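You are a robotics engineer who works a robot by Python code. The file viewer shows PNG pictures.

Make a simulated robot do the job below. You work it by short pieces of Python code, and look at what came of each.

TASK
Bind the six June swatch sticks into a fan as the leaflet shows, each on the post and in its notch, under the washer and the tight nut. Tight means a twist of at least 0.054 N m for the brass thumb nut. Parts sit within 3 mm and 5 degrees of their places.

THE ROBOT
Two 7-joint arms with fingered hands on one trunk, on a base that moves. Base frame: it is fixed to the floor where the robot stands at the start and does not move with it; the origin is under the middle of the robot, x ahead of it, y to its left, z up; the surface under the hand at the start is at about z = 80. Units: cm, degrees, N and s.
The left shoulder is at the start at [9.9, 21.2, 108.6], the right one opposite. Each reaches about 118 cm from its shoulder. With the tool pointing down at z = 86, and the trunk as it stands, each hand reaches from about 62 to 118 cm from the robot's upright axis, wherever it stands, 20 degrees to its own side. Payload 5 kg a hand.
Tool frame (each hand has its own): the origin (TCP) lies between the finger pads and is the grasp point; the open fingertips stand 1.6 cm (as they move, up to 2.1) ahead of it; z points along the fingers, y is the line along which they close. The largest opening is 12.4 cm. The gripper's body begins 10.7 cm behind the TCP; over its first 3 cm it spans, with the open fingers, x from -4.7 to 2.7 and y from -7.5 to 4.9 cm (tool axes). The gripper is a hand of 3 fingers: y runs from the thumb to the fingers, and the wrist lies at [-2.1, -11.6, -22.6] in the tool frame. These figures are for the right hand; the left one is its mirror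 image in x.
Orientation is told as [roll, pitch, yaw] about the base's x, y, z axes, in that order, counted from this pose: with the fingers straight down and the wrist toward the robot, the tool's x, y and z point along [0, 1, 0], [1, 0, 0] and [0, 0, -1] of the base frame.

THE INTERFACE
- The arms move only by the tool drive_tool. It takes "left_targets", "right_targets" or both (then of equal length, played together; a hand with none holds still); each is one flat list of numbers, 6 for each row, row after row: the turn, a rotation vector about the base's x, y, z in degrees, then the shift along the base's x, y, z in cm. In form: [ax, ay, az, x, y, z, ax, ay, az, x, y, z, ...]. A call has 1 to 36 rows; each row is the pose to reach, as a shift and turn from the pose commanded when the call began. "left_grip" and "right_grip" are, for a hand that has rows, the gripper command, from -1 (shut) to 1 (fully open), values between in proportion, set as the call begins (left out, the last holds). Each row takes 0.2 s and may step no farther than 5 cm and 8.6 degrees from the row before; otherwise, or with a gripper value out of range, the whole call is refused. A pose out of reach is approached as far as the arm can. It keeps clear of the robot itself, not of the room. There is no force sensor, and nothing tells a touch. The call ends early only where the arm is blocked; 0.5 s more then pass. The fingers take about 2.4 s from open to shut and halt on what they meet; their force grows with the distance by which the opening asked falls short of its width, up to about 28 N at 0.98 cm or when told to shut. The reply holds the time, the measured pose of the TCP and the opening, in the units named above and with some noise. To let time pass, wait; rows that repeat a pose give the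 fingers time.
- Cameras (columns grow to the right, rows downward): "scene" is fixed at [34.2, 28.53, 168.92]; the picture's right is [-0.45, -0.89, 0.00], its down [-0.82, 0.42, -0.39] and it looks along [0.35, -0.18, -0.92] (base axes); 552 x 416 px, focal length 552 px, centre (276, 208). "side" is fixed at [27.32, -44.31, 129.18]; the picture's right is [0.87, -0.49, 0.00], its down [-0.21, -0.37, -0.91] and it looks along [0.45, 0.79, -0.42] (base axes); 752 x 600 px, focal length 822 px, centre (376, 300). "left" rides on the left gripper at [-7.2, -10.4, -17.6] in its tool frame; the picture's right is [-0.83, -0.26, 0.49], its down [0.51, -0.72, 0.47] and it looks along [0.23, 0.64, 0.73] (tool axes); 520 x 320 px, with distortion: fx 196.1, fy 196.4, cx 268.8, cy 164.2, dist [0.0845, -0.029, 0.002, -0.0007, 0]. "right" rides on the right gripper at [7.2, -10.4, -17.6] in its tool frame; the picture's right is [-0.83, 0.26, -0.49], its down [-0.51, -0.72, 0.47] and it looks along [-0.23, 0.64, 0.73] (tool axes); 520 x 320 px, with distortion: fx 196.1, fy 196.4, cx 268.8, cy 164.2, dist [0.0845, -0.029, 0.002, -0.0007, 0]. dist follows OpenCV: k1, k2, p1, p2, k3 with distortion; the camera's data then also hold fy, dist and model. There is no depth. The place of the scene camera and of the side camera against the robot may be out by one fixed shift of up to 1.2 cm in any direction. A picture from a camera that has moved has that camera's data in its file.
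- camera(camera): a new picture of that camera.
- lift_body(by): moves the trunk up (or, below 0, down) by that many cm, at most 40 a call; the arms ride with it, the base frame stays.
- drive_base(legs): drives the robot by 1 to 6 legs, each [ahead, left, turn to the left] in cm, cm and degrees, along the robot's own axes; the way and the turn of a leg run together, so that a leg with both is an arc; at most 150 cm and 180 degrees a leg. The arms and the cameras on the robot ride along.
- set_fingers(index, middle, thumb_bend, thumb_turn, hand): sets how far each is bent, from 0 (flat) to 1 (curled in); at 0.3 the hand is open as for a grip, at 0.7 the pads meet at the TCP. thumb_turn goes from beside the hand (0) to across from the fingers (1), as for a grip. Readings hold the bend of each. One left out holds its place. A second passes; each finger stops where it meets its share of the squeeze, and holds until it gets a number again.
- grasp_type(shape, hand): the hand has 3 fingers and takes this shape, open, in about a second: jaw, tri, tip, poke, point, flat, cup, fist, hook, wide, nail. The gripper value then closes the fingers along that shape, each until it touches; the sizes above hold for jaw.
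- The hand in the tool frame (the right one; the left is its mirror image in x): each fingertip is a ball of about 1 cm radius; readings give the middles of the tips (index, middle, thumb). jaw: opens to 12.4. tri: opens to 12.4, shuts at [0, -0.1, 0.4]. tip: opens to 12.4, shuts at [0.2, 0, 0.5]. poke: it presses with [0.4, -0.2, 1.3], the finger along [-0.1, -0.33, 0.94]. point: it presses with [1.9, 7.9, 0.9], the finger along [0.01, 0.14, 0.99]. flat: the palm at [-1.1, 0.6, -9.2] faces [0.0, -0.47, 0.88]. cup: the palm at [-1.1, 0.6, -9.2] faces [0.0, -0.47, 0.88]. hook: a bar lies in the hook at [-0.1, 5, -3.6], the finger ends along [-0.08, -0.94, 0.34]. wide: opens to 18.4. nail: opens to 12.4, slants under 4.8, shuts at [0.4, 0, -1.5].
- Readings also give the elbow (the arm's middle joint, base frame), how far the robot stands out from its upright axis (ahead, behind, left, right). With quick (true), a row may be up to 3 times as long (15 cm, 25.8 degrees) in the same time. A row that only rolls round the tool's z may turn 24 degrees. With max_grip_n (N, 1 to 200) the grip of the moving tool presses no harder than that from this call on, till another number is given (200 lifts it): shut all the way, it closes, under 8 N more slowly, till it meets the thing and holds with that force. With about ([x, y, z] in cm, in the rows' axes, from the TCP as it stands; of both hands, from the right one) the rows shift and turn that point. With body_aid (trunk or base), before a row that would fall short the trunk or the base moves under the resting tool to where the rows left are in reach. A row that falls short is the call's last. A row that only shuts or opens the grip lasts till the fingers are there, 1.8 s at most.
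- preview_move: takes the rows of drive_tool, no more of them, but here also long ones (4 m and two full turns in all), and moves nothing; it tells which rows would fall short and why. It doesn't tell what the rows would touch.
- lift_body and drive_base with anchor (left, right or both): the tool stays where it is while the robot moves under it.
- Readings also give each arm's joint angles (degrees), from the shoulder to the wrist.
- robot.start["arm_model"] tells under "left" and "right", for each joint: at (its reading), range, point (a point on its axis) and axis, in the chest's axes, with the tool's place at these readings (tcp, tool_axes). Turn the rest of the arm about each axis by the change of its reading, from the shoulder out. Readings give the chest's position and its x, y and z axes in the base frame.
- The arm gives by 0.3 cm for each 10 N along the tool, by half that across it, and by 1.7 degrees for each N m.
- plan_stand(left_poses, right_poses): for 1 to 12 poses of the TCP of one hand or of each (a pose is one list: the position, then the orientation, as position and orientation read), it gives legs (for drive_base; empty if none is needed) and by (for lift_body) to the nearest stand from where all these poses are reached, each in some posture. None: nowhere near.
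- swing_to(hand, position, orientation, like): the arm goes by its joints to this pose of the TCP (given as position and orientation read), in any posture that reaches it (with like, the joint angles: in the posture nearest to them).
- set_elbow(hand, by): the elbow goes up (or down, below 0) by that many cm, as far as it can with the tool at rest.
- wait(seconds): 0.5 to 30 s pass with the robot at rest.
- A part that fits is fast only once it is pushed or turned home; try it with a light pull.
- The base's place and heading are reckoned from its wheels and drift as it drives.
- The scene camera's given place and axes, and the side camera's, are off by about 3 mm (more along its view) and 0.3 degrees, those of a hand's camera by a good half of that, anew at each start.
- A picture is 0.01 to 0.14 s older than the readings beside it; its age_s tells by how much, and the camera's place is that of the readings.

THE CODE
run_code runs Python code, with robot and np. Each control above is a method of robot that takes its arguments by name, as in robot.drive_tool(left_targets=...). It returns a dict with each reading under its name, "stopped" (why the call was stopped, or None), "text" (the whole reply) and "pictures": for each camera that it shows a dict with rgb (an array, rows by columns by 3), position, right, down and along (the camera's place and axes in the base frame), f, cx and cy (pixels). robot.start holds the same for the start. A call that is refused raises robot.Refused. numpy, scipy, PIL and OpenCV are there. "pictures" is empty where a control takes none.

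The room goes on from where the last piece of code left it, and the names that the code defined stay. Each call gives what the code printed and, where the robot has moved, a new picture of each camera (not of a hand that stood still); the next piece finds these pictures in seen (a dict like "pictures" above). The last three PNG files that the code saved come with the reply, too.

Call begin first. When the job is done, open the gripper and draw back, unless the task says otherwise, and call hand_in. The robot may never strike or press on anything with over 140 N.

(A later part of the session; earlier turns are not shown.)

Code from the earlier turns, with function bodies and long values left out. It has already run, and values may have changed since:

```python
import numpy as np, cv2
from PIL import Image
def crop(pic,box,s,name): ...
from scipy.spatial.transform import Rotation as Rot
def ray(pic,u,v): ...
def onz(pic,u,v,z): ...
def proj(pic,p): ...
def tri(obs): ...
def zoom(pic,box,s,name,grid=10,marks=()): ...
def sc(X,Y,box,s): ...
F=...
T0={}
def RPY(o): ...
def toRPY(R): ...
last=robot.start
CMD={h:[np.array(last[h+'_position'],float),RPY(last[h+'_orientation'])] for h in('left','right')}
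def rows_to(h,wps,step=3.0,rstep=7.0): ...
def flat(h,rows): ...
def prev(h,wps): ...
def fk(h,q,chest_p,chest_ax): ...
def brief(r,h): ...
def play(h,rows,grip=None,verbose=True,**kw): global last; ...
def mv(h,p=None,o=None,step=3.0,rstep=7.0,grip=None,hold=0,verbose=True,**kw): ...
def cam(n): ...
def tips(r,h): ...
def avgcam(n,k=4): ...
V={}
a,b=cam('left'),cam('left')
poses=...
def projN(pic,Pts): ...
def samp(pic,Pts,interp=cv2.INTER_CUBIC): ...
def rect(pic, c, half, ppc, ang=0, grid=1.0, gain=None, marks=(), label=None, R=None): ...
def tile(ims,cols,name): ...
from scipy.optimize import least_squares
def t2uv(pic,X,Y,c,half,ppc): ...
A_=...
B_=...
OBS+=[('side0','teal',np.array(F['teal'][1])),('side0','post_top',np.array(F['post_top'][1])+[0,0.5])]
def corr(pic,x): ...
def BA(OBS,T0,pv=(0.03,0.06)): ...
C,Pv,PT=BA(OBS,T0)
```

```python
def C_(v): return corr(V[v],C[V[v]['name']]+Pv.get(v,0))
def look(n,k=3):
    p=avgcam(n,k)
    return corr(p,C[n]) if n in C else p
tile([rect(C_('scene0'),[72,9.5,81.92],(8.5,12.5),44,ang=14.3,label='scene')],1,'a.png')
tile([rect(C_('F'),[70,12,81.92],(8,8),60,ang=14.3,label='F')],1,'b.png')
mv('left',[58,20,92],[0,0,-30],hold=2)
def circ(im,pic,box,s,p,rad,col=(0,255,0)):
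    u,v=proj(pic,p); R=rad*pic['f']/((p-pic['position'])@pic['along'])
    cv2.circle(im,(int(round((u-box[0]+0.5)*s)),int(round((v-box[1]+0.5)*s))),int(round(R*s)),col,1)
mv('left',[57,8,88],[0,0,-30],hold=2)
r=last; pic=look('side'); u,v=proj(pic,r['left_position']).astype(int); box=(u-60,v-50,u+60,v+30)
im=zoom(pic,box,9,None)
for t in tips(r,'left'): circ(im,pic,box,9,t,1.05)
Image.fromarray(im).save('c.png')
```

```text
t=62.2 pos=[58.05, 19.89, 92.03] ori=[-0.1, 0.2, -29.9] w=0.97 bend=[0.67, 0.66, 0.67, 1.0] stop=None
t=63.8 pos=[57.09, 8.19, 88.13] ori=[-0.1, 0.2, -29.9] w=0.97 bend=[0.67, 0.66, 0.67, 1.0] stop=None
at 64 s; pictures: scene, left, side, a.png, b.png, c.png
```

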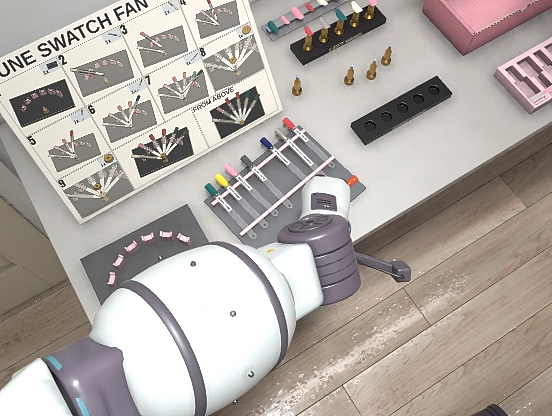

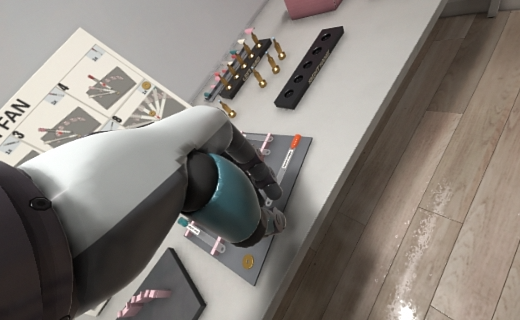

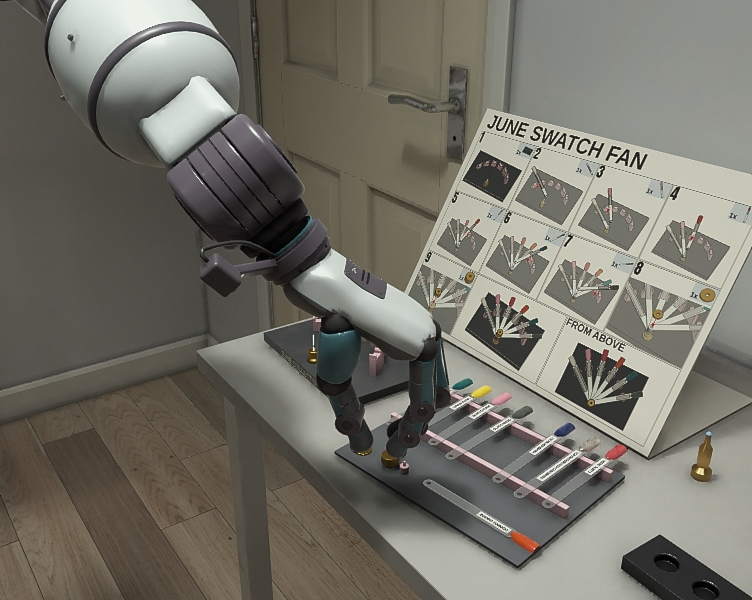

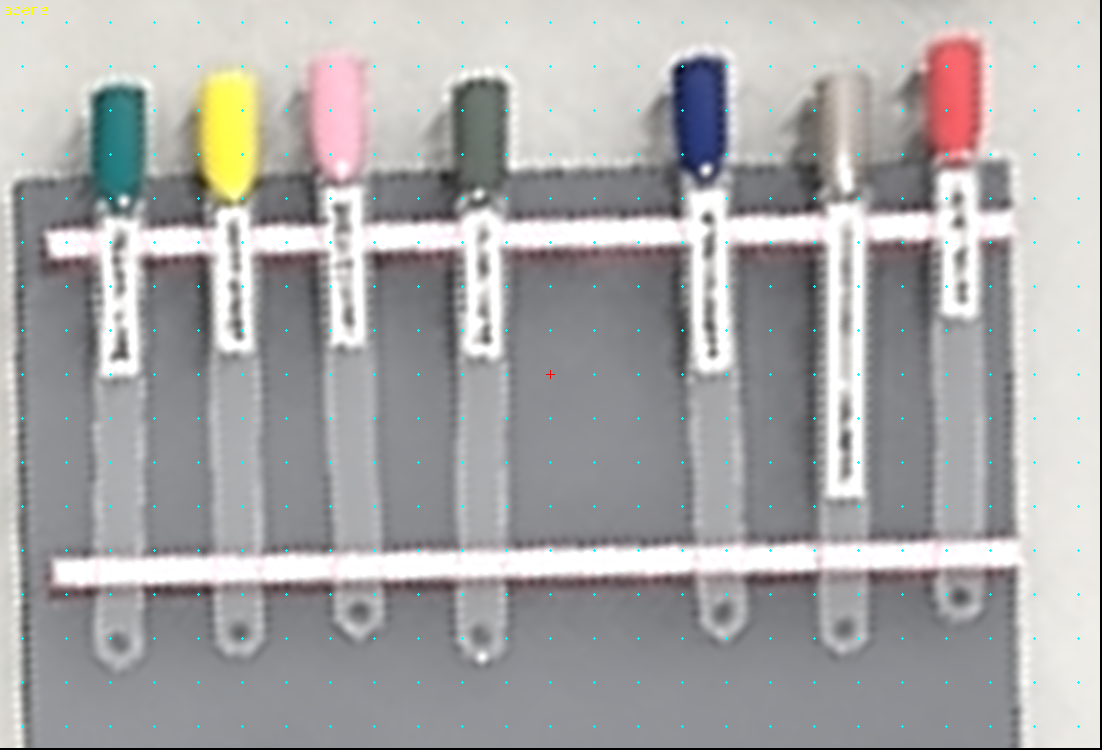

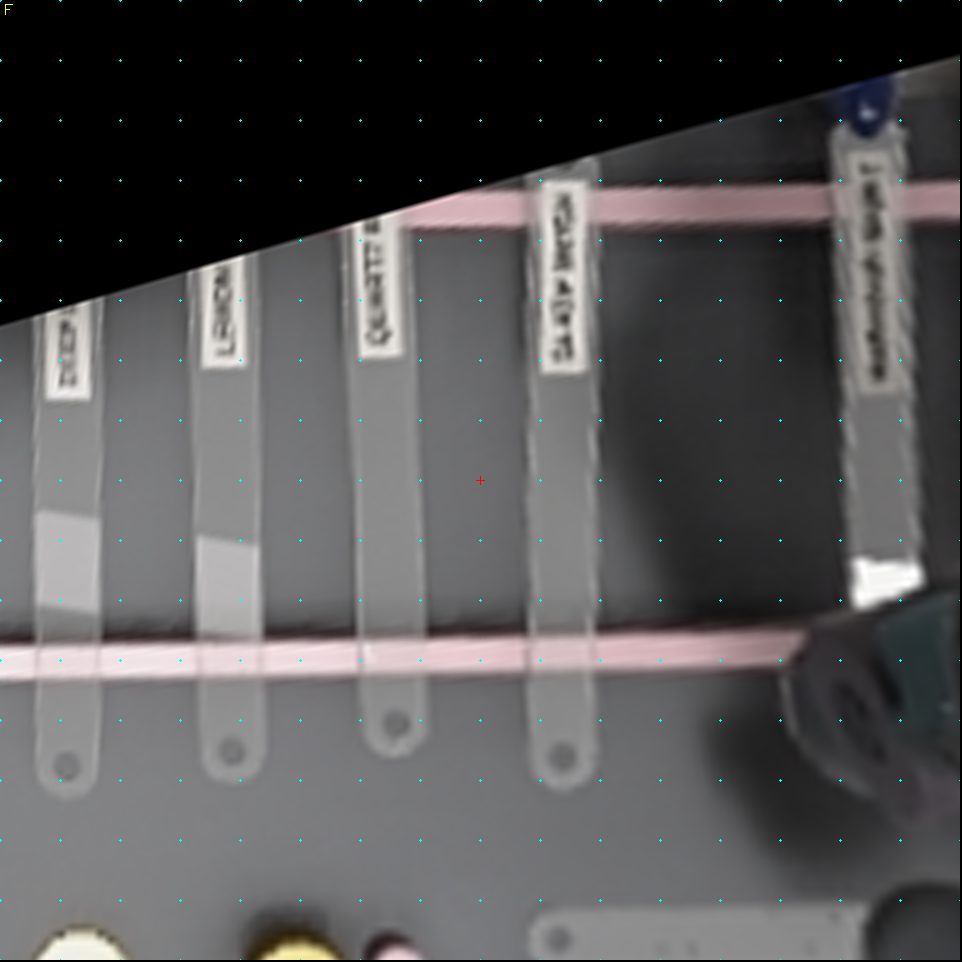

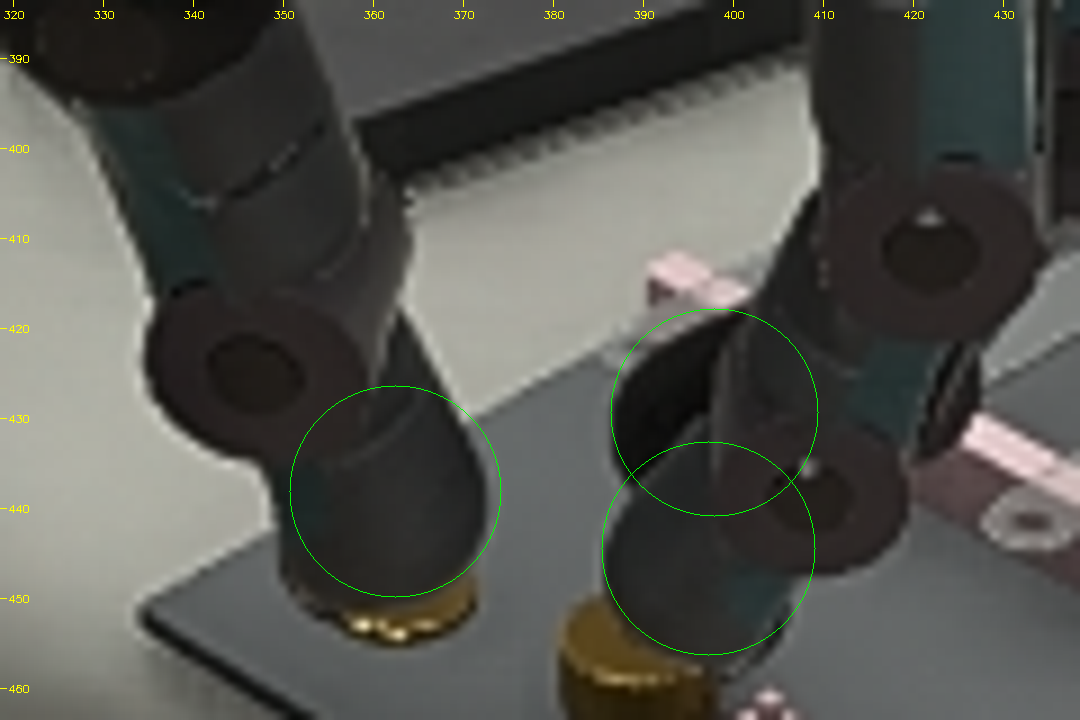

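```python
Dc=C_('side0')
a=Dc['along']; rt=Dc['right']; dn=Dc['down']
Rv=np.array([np.cross(rt,dn),rt,dn]).T
print(np.linalg.det(Rv),toRPY(Rv))
pv=Dc['position']+a*38
print(pv); prev('left',[([52,5,106],RPY([0,0,-30])),(pv,Rv)])
```

```text
0.9999999999999977 [-25.00810515  -0.11055898 -29.52427329]
[ 43.61948322 -14.82906795 113.73033945]
every row is in reach
left fingertips at the last pose, as now bent (base frame): [[44.4, -16.5, 113.7], [45.6, -14.6, 112.6], [42.2, -14.2, 113.4]]
at 64 s; pictures: scene, side
```

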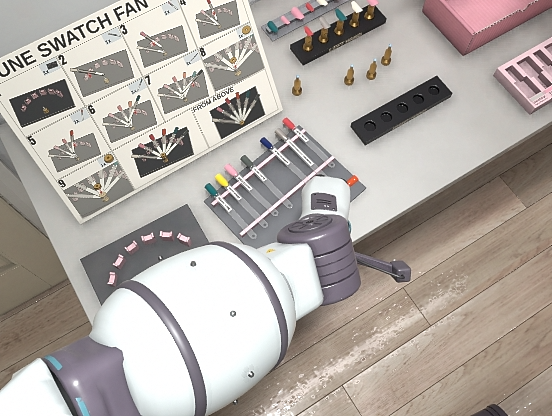

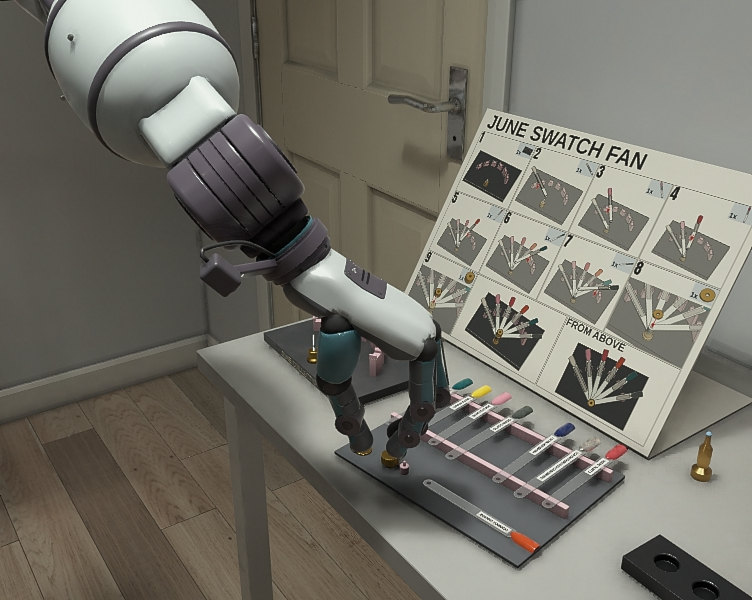

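```python
o,d=ray(Dc,600,62); pv=o+d*42
zz=np.array([0,0,-1.]); zz=zz-d*(zz@d); zz/=np.linalg.norm(zz)
Rv=np.array([d,np.cross(zz,d),zz]).T
print(pv,toRPY(Rv),np.linalg.det(Rv))
prev('left',[([55,5,106],RPY([0,0,-30])),(pv,Rv)])
```

```text
[ 55.66692525 -15.09076192 123.55150565] [ -8.54852026   0.         -44.3720424 ] 1.0
left hand would fall short: row 2 (row 2: joint 2 at its end (1 is at the shoulder); short by 6.9 cm and 5.0 degrees; another posture of the arm reaches the last pose; with body_aid the robot looks for a place from which the rows are in reach)
left fingertips at the last pose, as now bent (base frame): [[56.1, -16.9, 123.2], [57.9, -15.2, 122.9], [54.5, -14.1, 123.2]]
at 64 s; pictures: scene, side
```

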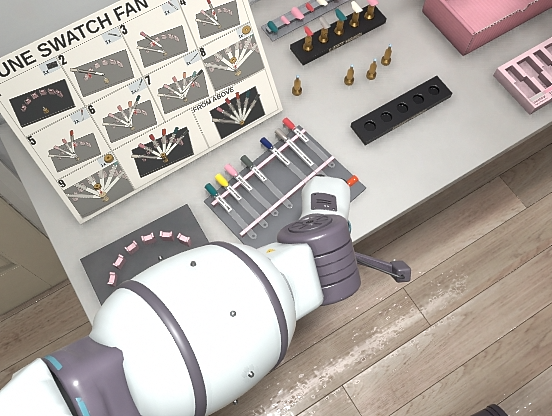

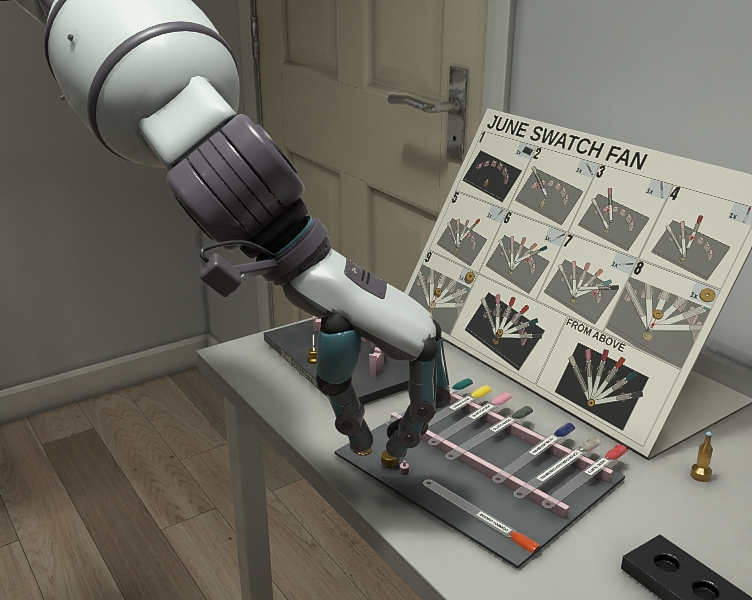

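```python
o,d=ray(Dc,440,565); pv=o+d*44
zz=np.array([0,0,-1.]); zz=zz-d*(zz@d); zz/=np.linalg.norm(zz)
Rv=np.array([d,np.cross(zz,d),zz]).T
print(pv,toRPY(Rv))
prev('left',[([54,5,98],RPY([0,0,-30])),(pv,Rv)])
mv('left',[54,5,98],[0,0,-30]); robot.grasp_type(shape='nail',hand='left')
mv('left',pv,Rv,grip=-0.66,hold=3)
ims=[]
for g in(-0.66,-0.75,-0.83):
    r=mv('left',grip=g,hold=3); print(r['left_fingertips'])
    pic=look('side'); Rm=RPY(r['left_orientation']); pm=np.array(r['left_position'])
    ims.append(rect(pic,pm+Rm@[-0.4,0,-1.0],(2,6),90,grid=0.5,R=(-Rm[:,2],-Rm[:,1]),gain=1.8,marks=tips(r,'left')))
tile(ims,1,'a.png')
```

```text
[ 45.34861141 -18.42531864  99.94879981] [-42.71213842   0.         -35.39670056]
every row is in reach
left fingertips at the last pose, as now bent (base frame): [[46.0, -20.2, 100.2], [47.1, -18.7, 98.5], [43.9, -17.8, 99.7]]
t=65.0 pos=[53.97, 5.06, 98.05] ori=[0.0, 0.2, -29.9] w=0.97 bend=[0.67, 0.66, 0.67, 1.0] stop=None
t=68.6 pos=[45.13, -18.5, 100.11] ori=[-42.5, 0.0, -35.6] w=2.27 bend=[0.72, 0.93, 0.5, 1.0] stop=None
t=69.5 pos=[45.16, -18.54, 100.08] ori=[-42.5, 0.1, -35.6] w=2.27 bend=[0.72, 0.93, 0.5, 1.0] stop=None
[[-0.46, 2.09, -1.47], [1.35, -0.34, -5.75], [-0.28, -2.18, -1.65]]
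t=70.9 pos=[45.16, -18.54, 100.08] ori=[-42.5, 0.1, -35.6] w=1.57 bend=[0.73, 0.93, 0.5, 1.0] stop=None
[[-0.54, 1.77, -1.35], [1.35, -0.34, -5.75], [-0.3, -1.86, -1.73]]
t=72.3 pos=[45.16, -18.53, 100.08] ori=[-42.5, 0.1, -35.6] w=1.15 bend=[0.73, 0.93, 0.5, 1.0] stop=None
[[-0.61, 1.62, -1.48], [1.35, -0.34, -5.75], [-0.22, -1.58, -1.75]]
at 72 s; pictures: scene, left, side, a.png
```

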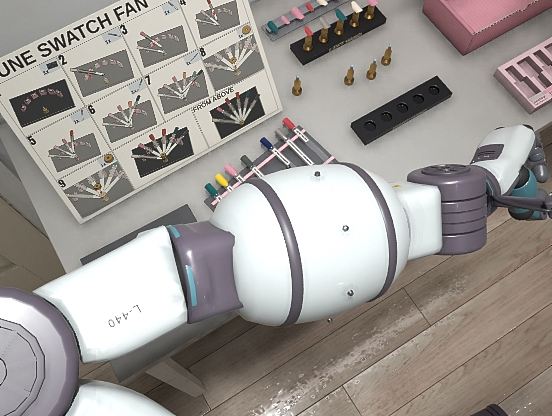

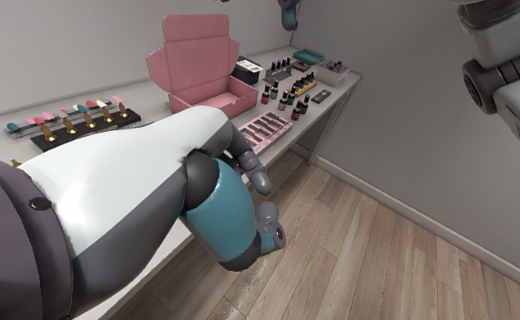

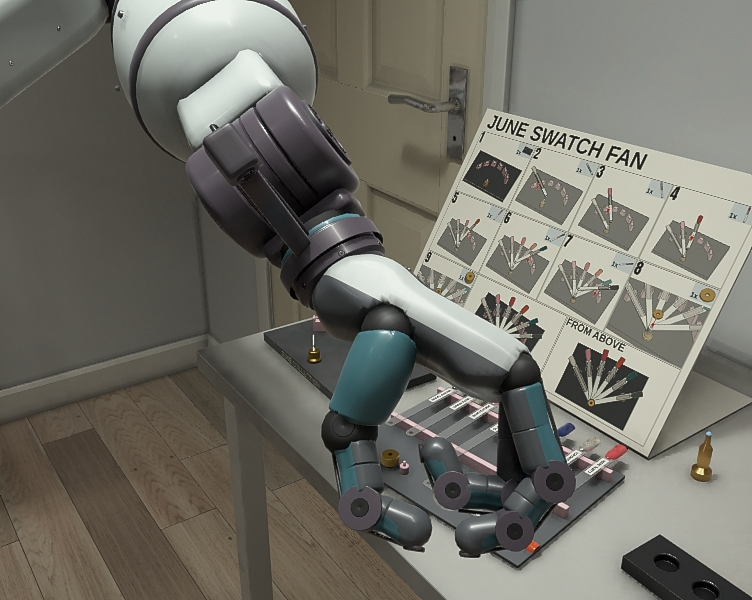

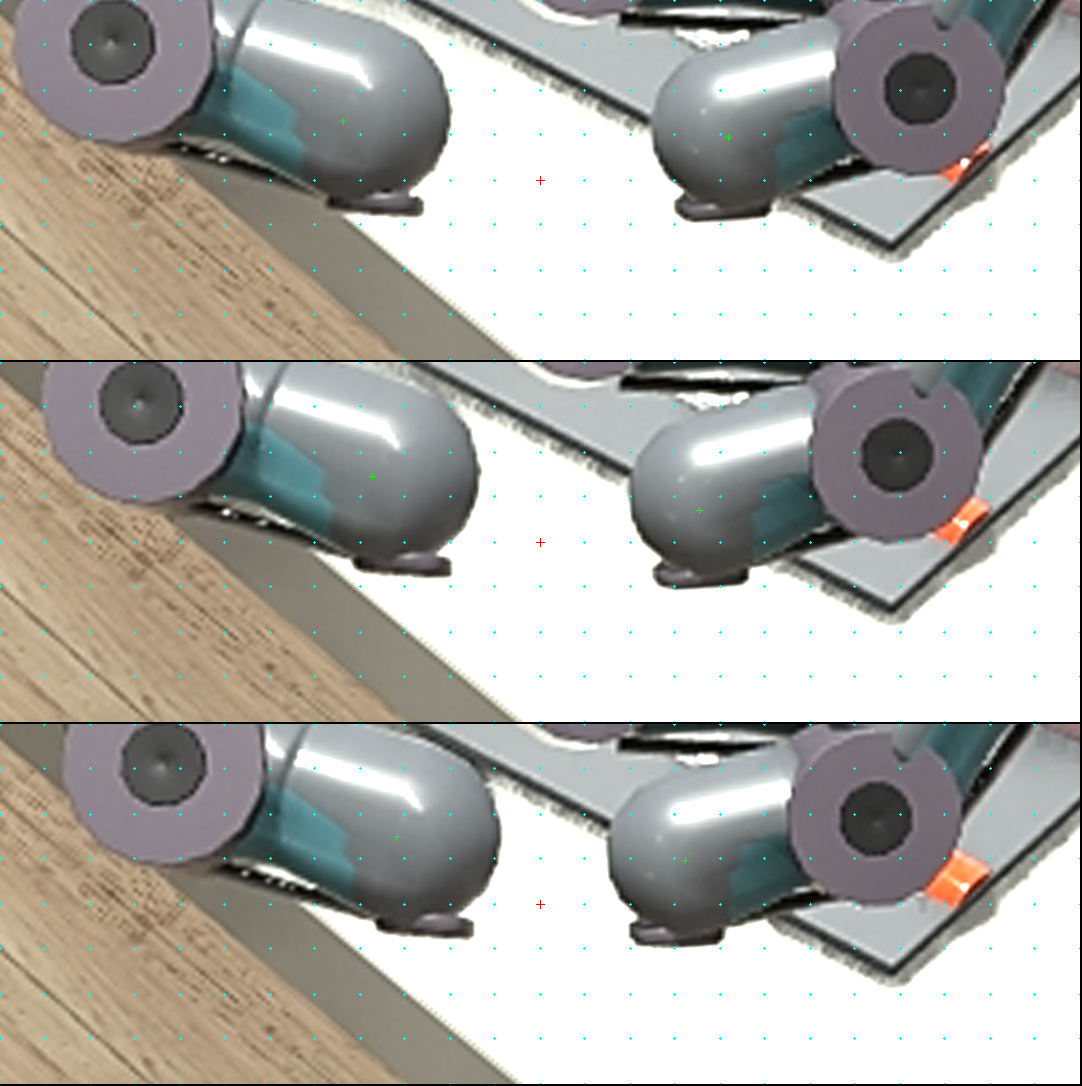

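```python
for ang in (30,45,55):
    R2=Rv@Rot.from_rotvec([0,-np.radians(ang),0]).as_matrix()
    print(ang,np.round(R2[:,2],2),np.round(pv+R2@[2.1,-11.6,-22.6],1)); prev('left',[(pv,R2)])
```

```text
30 [-0.55 -0.78 -0.3 ] [ 48.8   6.4 104.7]
every row is in reach
left fingertips at the last pose, as now bent (base frame): [[47.4, -18.4, 101.0], [48.4, -13.5, 100.4], [44.9, -16.3, 100.8]]
45 [-0.58 -0.81 -0.04] [49.   6.8 98.8]
every row is in reach
left fingertips at the last pose, as now bent (base frame): [[47.5, -18.2, 100.7], [48.4, -13.6, 98.9], [45.0, -16.2, 100.4]]
55 [-0.57 -0.81  0.13] [48.7  6.3 94.8]
left hand would fall short: row 1 (row 1: joint 1 at its end (1 is at the shoulder); short by 0.0 cm and 11.0 degrees; another posture of the arm reaches the last pose; with body_aid the robot looks for a place from which the rows are in reach)
left fingertips at the last pose, as now bent (base frame): [[47.6, -18.1, 100.4], [48.2, -13.8, 97.9], [45.1, -16.1, 100.1]]
at 72 s; pictures: scene, side
```

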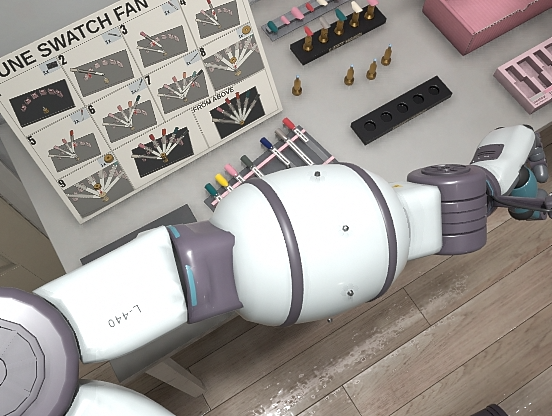

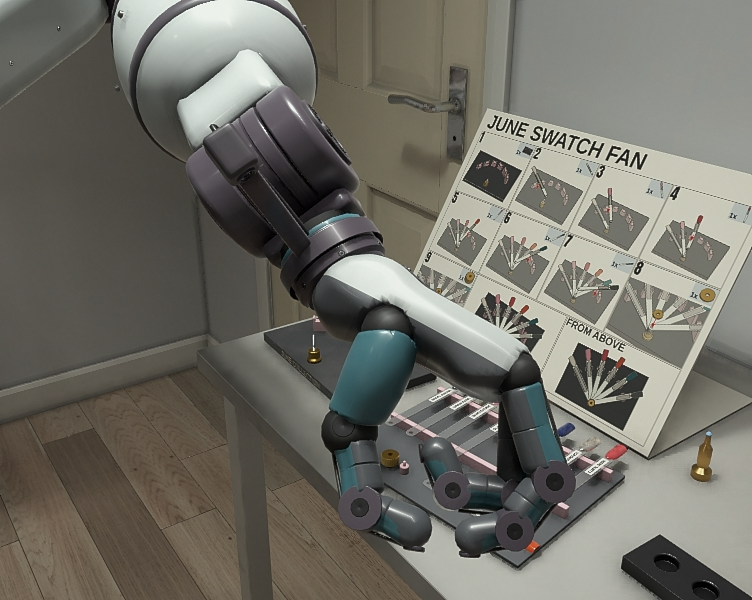

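```python
R2=Rv@Rot.from_rotvec([0,-np.radians(40),0]).as_matrix()
r=mv('left',pv+[0,0,1],R2,hold=2); print(r['left_elbow'])
ims=[]
for g in(-0.83,-0.9):
    r=mv('left',grip=g,hold=3); print(r['left_fingertips'])
    pic=look('side'); Rm=RPY(r['left_orientation']); pm=np.array(r['left_position'])
    ims.append(rect(pic,pm+Rm@[-0.4,0,-0.6],(2.5,5),100,grid=0.5,R=(-Rm[:,0],-Rm[:,1]),gain=2.5))
tile(ims,1,'a.png')
Image.fromarray(pic['rgb']).save('b.png')
r=mv('left',pv,Rv); r=mv('left',[54,5,98],[0,0,-30])
```

```text
t=74.2 pos=[45.2, -18.6, 101.0] ori=[-82.8, 0.0, -35.9] w=1.14 bend=[0.73, 0.93, 0.5, 1.0] stop=None
[47.19, 50.81, 102.33]
t=75.0 pos=[45.23, -18.59, 100.99] ori=[-82.9, 0.0, -35.8] w=1.14 bend=[0.73, 0.93, 0.5, 1.0] stop=None
[[-0.61, 1.62, -1.48], [1.35, -0.34, -5.75], [-0.22, -1.58, -1.75]]
t=76.4 pos=[45.22, -18.6, 100.99] ori=[-82.9, 0.0, -35.8] w=0.51 bend=[0.74, 0.93, 0.5, 1.0] stop=None
[[-0.57, 1.35, -1.41], [1.35, -0.34, -5.75], [-0.29, -1.38, -1.59]]
t=78.1 pos=[45.25, -18.46, 99.96] ori=[-42.9, 0.3, -35.5] w=0.51 bend=[0.74, 0.93, 0.5, 1.0] stop=None
t=80.4 pos=[54.12, 5.18, 98.23] ori=[-0.2, 0.3, -29.9] w=0.51 bend=[0.74, 0.93, 0.5, 1.0] stop=None
at 80 s; pictures: scene, left, side, a.png, b.png
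```

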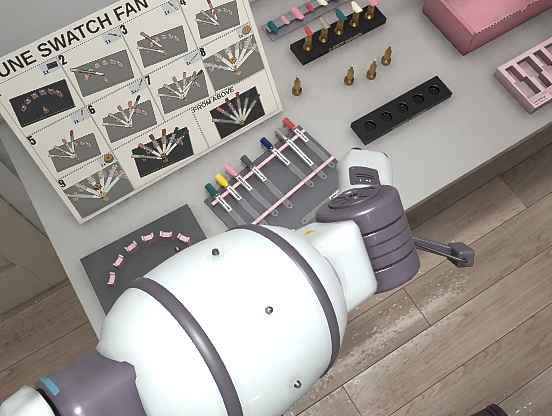

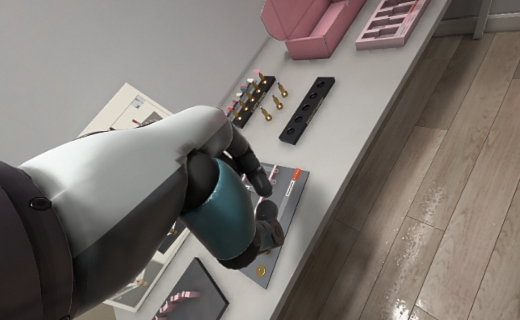

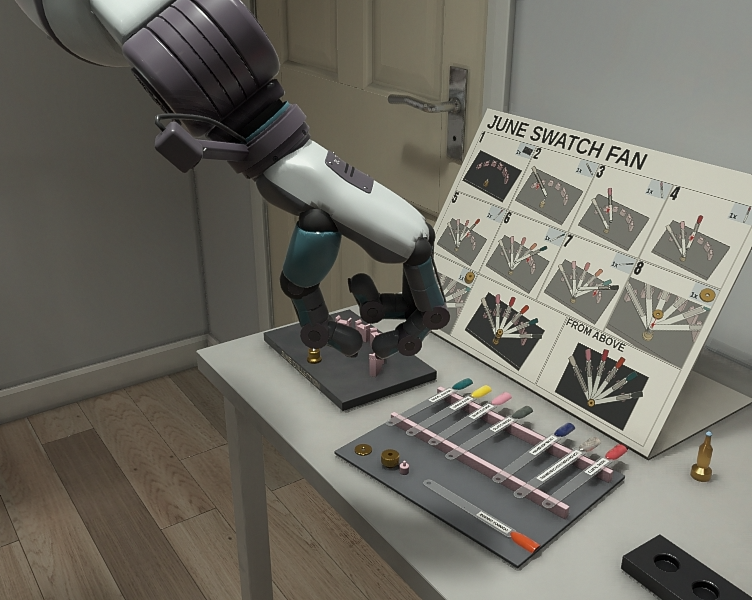

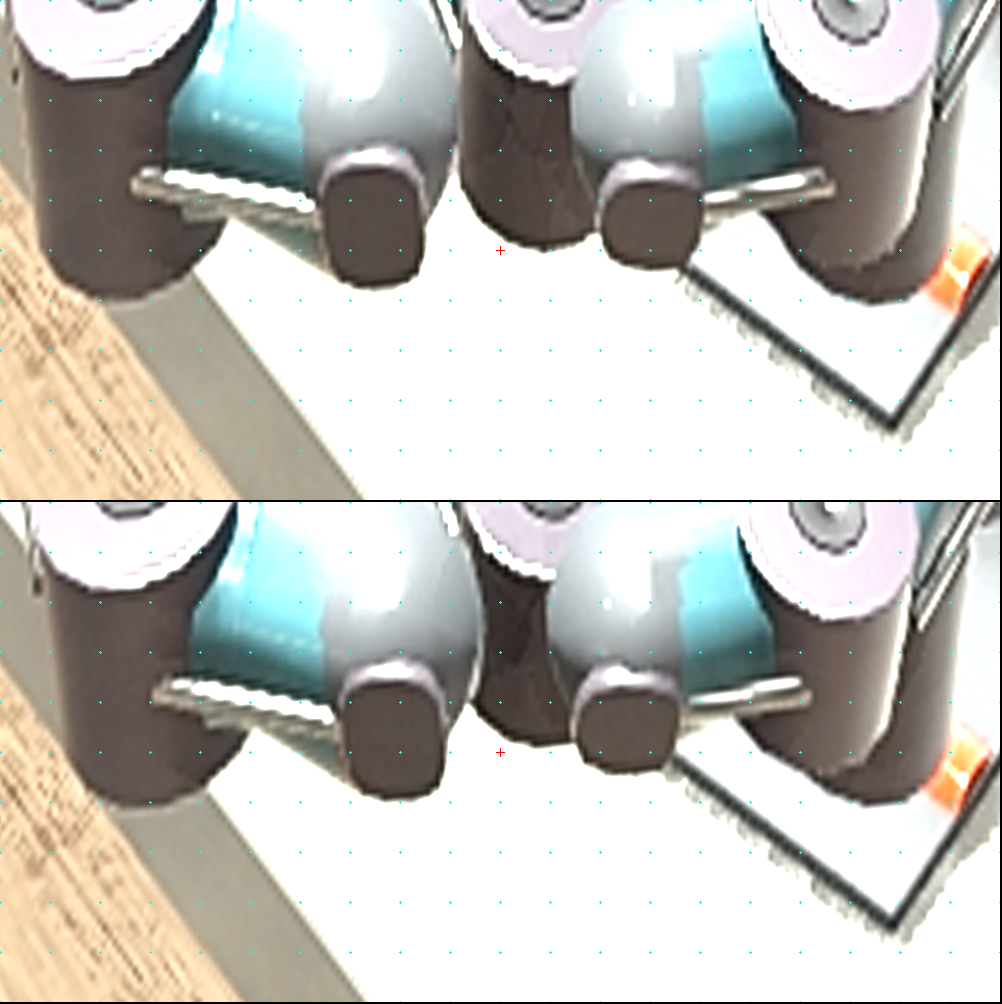

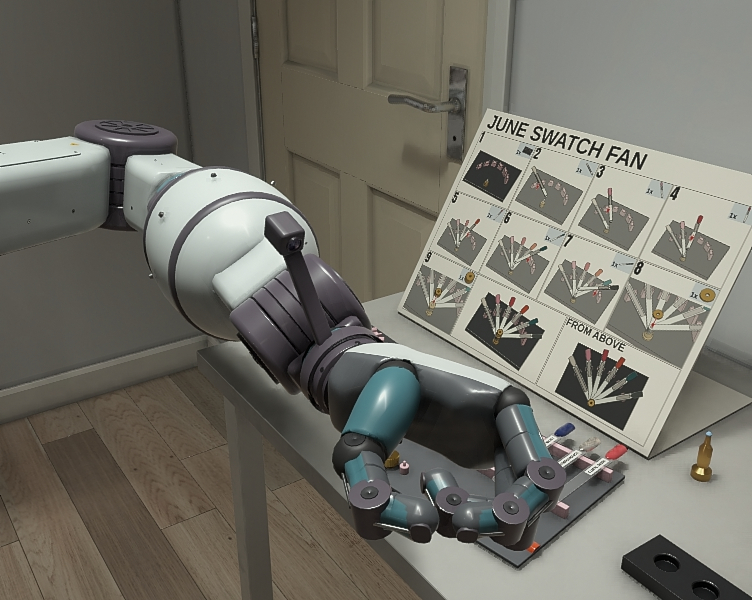

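```python
def pose(r,h): return np.array(r[h+'_position'],float),RPY(r[h+'_orientation'])
r=mv('left',[68,12,92],[0,0,-76],hold=2); print(r['left_elbow'],r['left_joint angles'])
base=CMD['left'][0].copy()
for ax in range(3):
    out=[]
    for s in [0.05,0.1,0.15,0.2,0.3,0.25,0.2,0.15,0.1,0.0,-0.1,0]:
        d=np.zeros(3); d[ax]=s
        r=mv('left',base+d,verbose=False)
        out.append(np.r_[s,np.array(r['left_position'])-base,r['left_orientation']])
    print(ax);print(np.round(out,2))
```

```text
t=82.7 pos=[68.08, 11.81, 91.88] ori=[-0.1, 0.3, -76.0] w=0.51 bend=[0.74, 0.93, 0.5, 1.0] stop=None
[39.2, 56.87, 122.1] [-26.0, 128.3, 62.0, 111.5, 122.0, -45.7, -30.5]
0
[[ 5.00e-02  4.00e-02 -1.30e-01  1.00e-02 -1.00e-01  3.00e-01 -7.60e+01]
 [ 1.00e-01  2.10e-01 -1.70e-01  2.00e-02 -1.00e-01  3.00e-01 -7.60e+01]
 [ 1.50e-01  1.80e-01 -1.20e-01  6.00e-02 -1.00e-01  3.00e-01 -7.60e+01]
 [ 2.00e-01  1.80e-01 -1.20e-01  6.00e-02 -1.00e-01  3.00e-01 -7.60e+01]
 [ 3.00e-01  4.00e-01 -1.50e-01  1.50e-01 -1.00e-01  3.00e-01 -7.60e+01]
 [ 2.50e-01  2.20e-01 -1.60e-01 -2.00e-02 -1.00e-01  3.00e-01 -7.60e+01]
 [ 2.00e-01  2.20e-01 -1.50e-01 -1.00e-02 -1.00e-01  3.00e-01 -7.60e+01]
 [ 1.50e-01  1.00e-01 -1.70e-01  2.00e-02 -1.00e-01  3.00e-01 -7.60e+01]
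 [ 1.00e-01  1.00e-01 -1.70e-01  2.00e-02 -1.00e-01  3.00e-01 -7.60e+01]
 [ 0.00e+00  4.00e-02 -1.30e-01  8.00e-02 -1.00e-01  3.00e-01 -7.59e+01]
 [-1.00e-01 -7.00e-02 -2.00e-02  7.00e-02 -1.00e-01  3.00e-01 -7.59e+01]
 [ 0.00e+00 -6.00e-02  4.00e-02  8.00e-02 -1.00e-01  4.00e-01 -7.60e+01]]
1
[[ 5.00e-02 -7.00e-02  5.00e-02  9.00e-02 -1.00e-01  3.00e-01 -7.60e+01]
 [ 1.00e-01 -2.00e-02  2.40e-01  1.20e-01 -1.00e-01  3.00e-01 -7.60e+01]
 [ 1.50e-01 -2.00e-02  2.30e-01  1.20e-01 -1.00e-01  3.00e-01 -7.60e+01]
 [ 2.00e-01 -2.00e-02  2.30e-01  1.20e-01 -1.00e-01  3.00e-01 -7.60e+01]
 [ 3.00e-01 -1.00e-01  2.30e-01  7.00e-02 -1.00e-01  3.00e-01 -7.60e+01]
 [ 2.50e-01  7.00e-02  2.90e-01  1.10e-01 -1.00e-01  3.00e-01 -7.60e+01]
 [ 2.00e-01  7.00e-02  2.90e-01  1.10e-01 -1.00e-01  4.00e-01 -7.60e+01]
 [ 1.50e-01 -4.00e-02  1.80e-01  1.80e-01 -1.00e-01  3.00e-01 -7.60e+01]
 [ 1.00e-01  2.00e-02 -1.10e-01 -3.00e-02 -1.00e-01  4.00e-01 -7.60e+01]
 [ 0.00e+00 -3.00e-02 -1.00e-02  6.00e-02 -1.00e-01  3.00e-01 -7.59e+01]
 [-1.00e-01  6.00e-02 -2.00e-01  1.10e-01 -1.00e-01  4.00e-01 -7.60e+01]
 [ 0.00e+00  3.00e-02 -1.80e-01  3.00e-02 -1.00e-01  3.00e-01 -7.60e+01]]
2
[[ 5.00e-02  6.00e-02 -1.30e-01  1.80e-01 -1.00e-01  3.00e-01 -7.60e+01]
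 [ 1.00e-01  6.00e-02 -1.20e-01  1.80e-01 -1.00e-01  3.00e-01 -7.60e+01]
 [ 1.50e-01  6.00e-02 -1.20e-01  1.80e-01 -1.00e-01  3.00e-01 -7.60e+01]
 [ 2.00e-01  5.00e-02 -3.00e-02  1.70e-01 -1.00e-01  3.00e-01 -7.60e+01]
 [ 3.00e-01  5.00e-02 -3.00e-02  1.70e-01 -1.00e-01  3.00e-01 -7.60e+01]
 [ 2.50e-01  5.00e-02 -3.00e-02  1.70e-01 -1.00e-01  3.00e-01 -7.60e+01]
 [ 2.00e-01  5.00e-02 -3.00e-02  1.70e-01 -1.00e-01  3.00e-01 -7.60e+01]
 [ 1.50e-01 -1.10e-01 -1.60e-01  3.30e-01 -1.00e-01  3.00e-01 -7.59e+01]
 [ 1.00e-01 -6.00e-02 -9.00e-02  1.30e-01 -1.00e-01  3.00e-01 -7.60e+01]
 [ 0.00e+00  0.00e+00 -8.00e-02 -3.00e-02 -1.00e-01  3.00e-01 -7.60e+01]
 [-1.00e-01  2.00e-02 -3.00e-02  1.00e-02 -1.00e-01  3.00e-01 -7.60e+01]
 [ 0.00e+00  3.00e-02 -3.00e-02  1.00e-02 -1.00e-01  3.00e-01 -7.60e+01]]
at 98 s; pictures: scene, left, side
```

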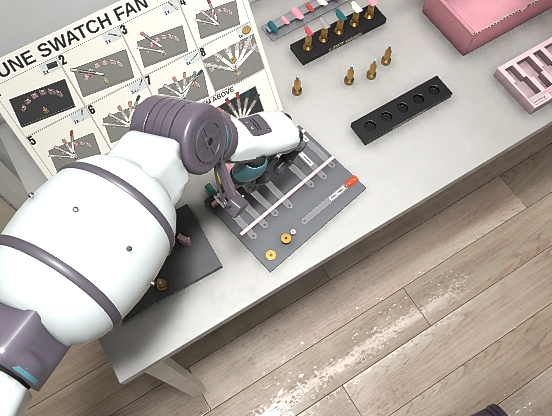

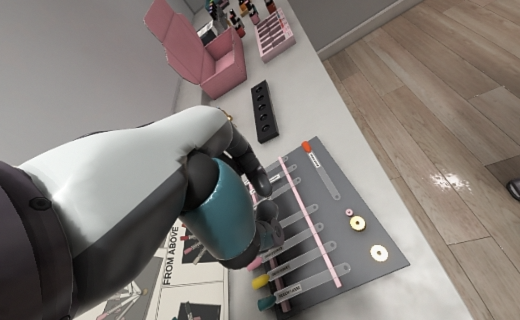

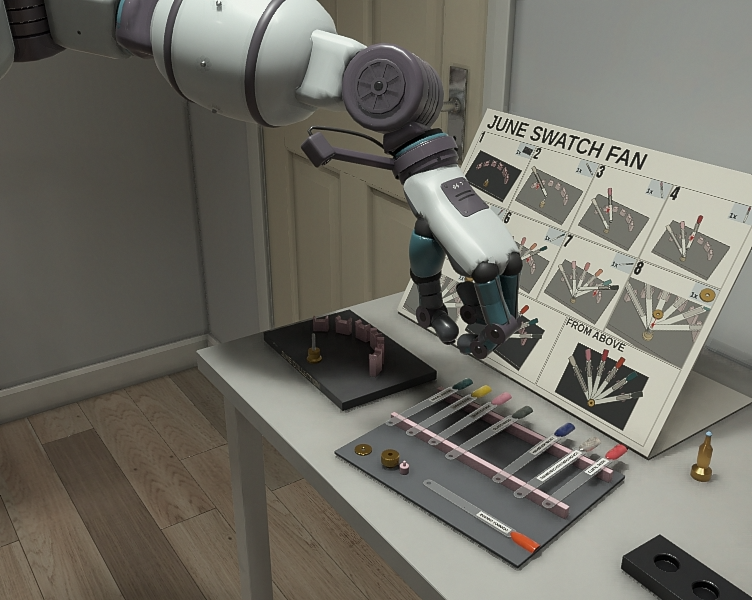

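```python
np.set_printoptions(suppress=True,precision=3,linewidth=160)
def gray(p):
    s=p.get('rgbf'); s=p['rgb'].astype(np.float32) if s is None else s
    return s.mean(2).astype(np.float32)
def track(g0,g1,box,init=(0,0)):
    x0,y0,x1,y1=box
    W=np.array([[1,0,x0+init[0]],[0,1,y0+init[1]]],np.float32)
    cc,W=cv2.findTransformECC(g0[y0:y1,x0:x1].copy(),g1,W,cv2.MOTION_TRANSLATION,(3,100,1e-6),None,3)
    return np.array([W[0,2]-x0,W[1,2]-y0])
S0,D0=look('scene',2),look('side',2)
ps=base+RPY([0,0,-76])@[0,0,-11]
pS=tri([(S0,255,125),(D0,463,197)]); print(pS)
pp=pS[0]
def J(pic,p): return np.array([(proj(pic,p+e*0.01)-proj(pic,p))/0.01 for e in np.eye(3)]).T
JJ=np.vstack([J(S0,pp),J(D0,pp)])
out=[]
for ax in range(3):
    for s in [0.03,0.06,0.1,0.15,0.2,0.15,0.1,0.05,0.0]:
        d=np.zeros(3); d[ax]=s
        r=mv('left',base+d,verbose=False)
        a=track(gray(S0),gray(look('scene',1)),(238,114,275,136)); b=track(gray(D0),gray(look('side',1)),(440,175,490,225))
        out.append(np.r_[d,np.linalg.lstsq(JJ,np.r_[a,b],rcond=None)[0],np.array(r['left_position'])-base])
print(np.round(out,2))
```

```text
(array([ 68.83 ,  13.607, 106.733]), [array([0. , 0.1]), array([ 0.2, -0.1])])
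[[ 0.03  0.    0.    0.   -0.01 -0.    0.03 -0.02  0.01]
 [ 0.06  0.    0.    0.   -0.01 -0.    0.03 -0.03  0.01]
 [ 0.1   0.    0.    0.05 -0.03  0.05  0.09  0.02  0.08]
 [ 0.15  0.    0.    0.08 -0.05  0.08  0.09  0.02  0.08]
 [ 0.2   0.    0.    0.19 -0.   -0.    0.19  0.01  0.02]
 [ 0.15  0.    0.    0.22 -0.   -0.02  0.18  0.01  0.03]
 [ 0.1   0.    0.    0.21 -0.01 -0.02  0.18  0.    0.02]
 [ 0.05  0.    0.    0.08 -0.02 -0.01  0.09 -0.03  0.01]
 [ 0.    0.    0.    0.03 -0.03 -0.02 -0.08 -0.04  0.03]
 [ 0.    0.03  0.   -0.01 -0.01 -0.   -0.08 -0.04  0.03]
 [ 0.    0.06  0.   -0.01 -0.01 -0.   -0.08 -0.04  0.04]
 [ 0.    0.1   0.   -0.01 -0.02 -0.01 -0.08 -0.04  0.03]
 [ 0.    0.15  0.   -0.03  0.11  0.06 -0.01  0.17  0.1 ]
 [ 0.    0.2   0.   -0.    0.2   0.07  0.04  0.2   0.19]
 [ 0.    0.15  0.   -0.04  0.16  0.08  0.08  0.18  0.18]
 [ 0.    0.1   0.   -0.    0.11  0.08 -0.02  0.04  0.08]
 [ 0.    0.05  0.   -0.01  0.03  0.08  0.02  0.    0.11]
 [ 0.    0.    0.   -0.01 -0.01  0.07  0.02  0.    0.11]
 [ 0.    0.    0.03 -0.02 -0.01  0.08  0.02 -0.01  0.11]
 [ 0.    0.    0.06 -0.02 -0.    0.07  0.02  0.    0.11]
 [ 0.    0.    0.1  -0.01 -0.    0.07  0.02  0.    0.11]
 [ 0.    0.    0.15 -0.01  0.    0.07  0.02  0.    0.11]
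 [ 0.    0.    0.2  -0.02 -0.01  0.15  0.07 -0.01  0.28]
 [ 0.    0.    0.15 -0.03 -0.01  0.17  0.07 -0.01  0.28]
 [ 0.    0.    0.1  -0.03 -0.01  0.17  0.07 -0.01  0.28]
 [ 0.    0.    0.05  0.05 -0.04  0.08  0.08 -0.01  0.07]
 [ 0.    0.    0.   -0.01 -0.   -0.02  0.06  0.    0.05]]
at 109 s; pictures: scene, side
```

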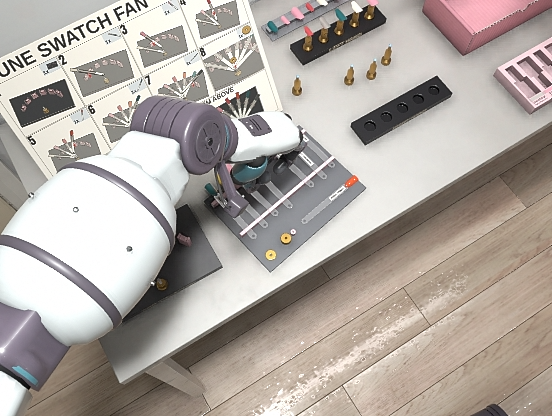

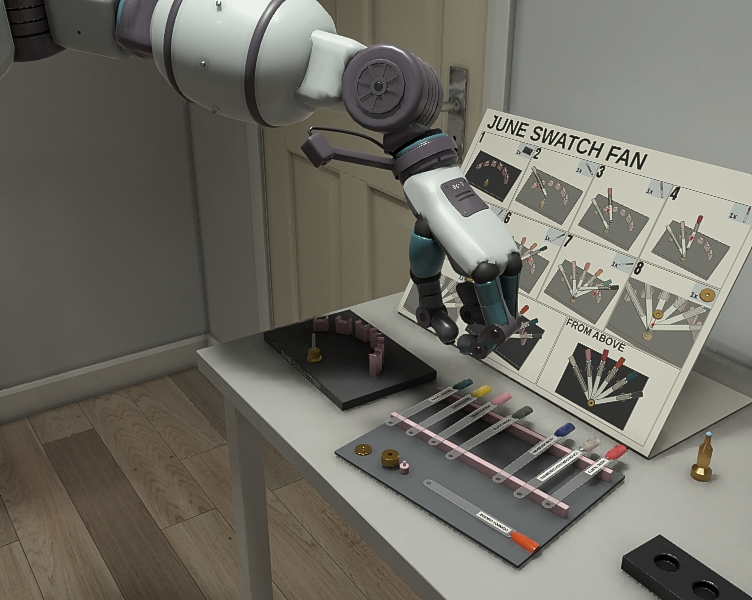

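```python
def dirv(a): return np.array([np.cos(np.radians(a)),np.sin(np.radians(a)),0.])
c=PT['orange']+dirv(-75.6)*6
tile([rect(C_(k),c,(7.5,2),60,ang=-75.6,label=k,grid=0.5) for k in('scene0','E','G','side0')],4,'a.png')
POST=np.array([62.925,34.34,82.65])
ims=[]
for v in('C','B','scene0'):
    for k in range(6):
        a=58.4-22*k
        ims.append(rect(C_(v),POST+dirv(a)*8+[0,0,0.2*k],(1.2,1.5),62,ang=a,grid=0.5,label=v+str(k+1)))
tile(ims,6,'b.png')
```

```text
at 109 s; pictures: a.png, b.png
```

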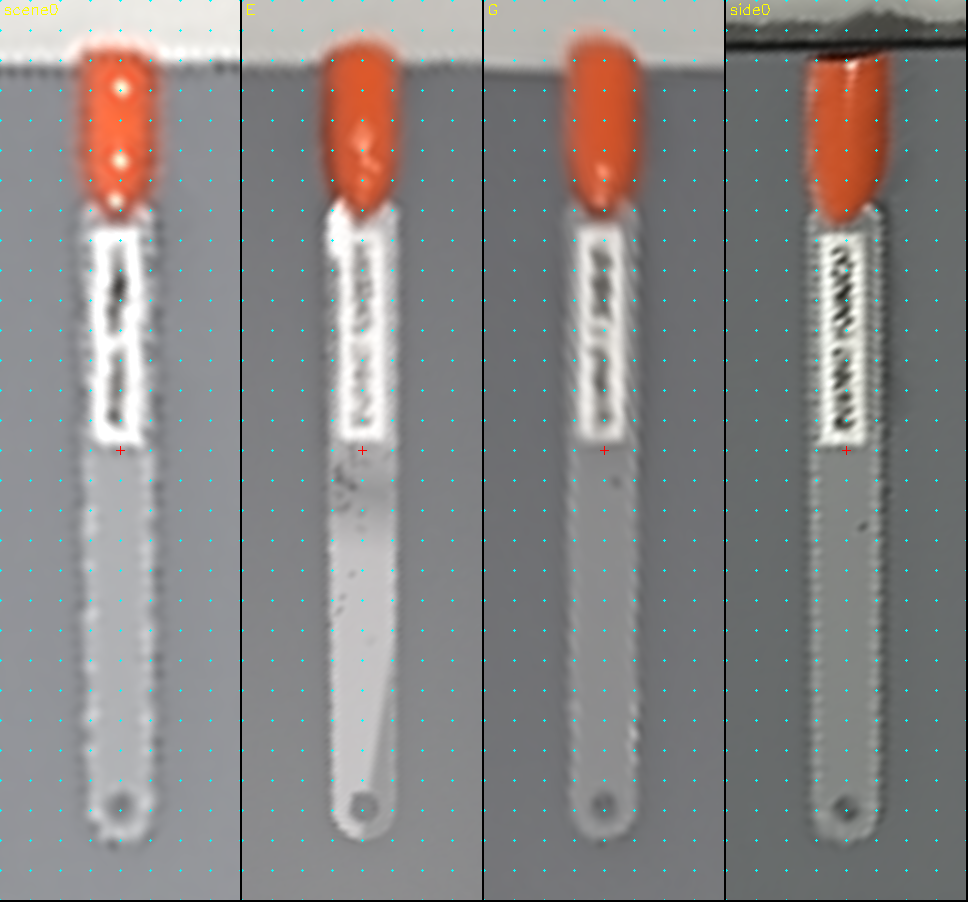

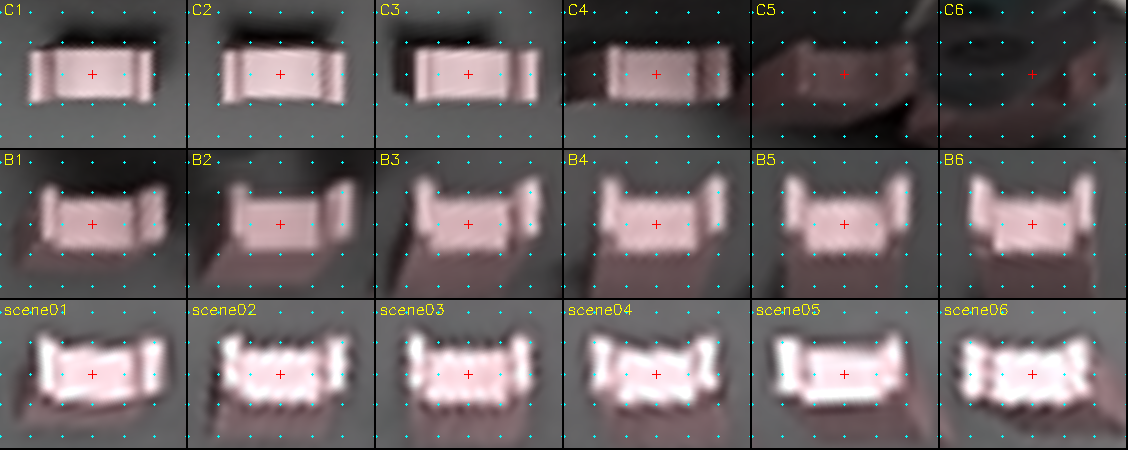

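```python
def tcp_for(pw,pt,R): return np.array(pw,float)-R@np.array(pt,float)
NP=np.array([-0.55,0,-0.6])
Rk=RPY([0,0,15.6-90])
slot=np.array([68.14,7.31,81.72])
mv('left',tcp_for(slot+[0,0,3],NP,Rk),Rk,hold=1)
r=mv('left',tcp_for(slot+[0,0,0.7],NP,Rk),Rk,step=0.8,hold=1)
D0=look('side',2); u,v=proj(D0,slot).astype(int)
zoom(D0,(u-60,v-70,u+60,v+30),9,'a.png',marks=tips(r,'left'))
zoom(look('left'),(220,130,360,280),7,'b.png')
```

```text
t=110.0 pos=[68.55, 7.48, 84.23] ori=[0.0, 0.3, -74.5] w=0.51 bend=[0.74, 0.93, 0.5, 1.0] stop=None
t=111.0 pos=[68.66, 7.5, 81.78] ori=[-0.1, 0.3, -74.5] w=0.51 bend=[0.74, 0.93, 0.5, 1.0] stop=None
at 111 s; pictures: scene, left, side, a.png, b.png
```

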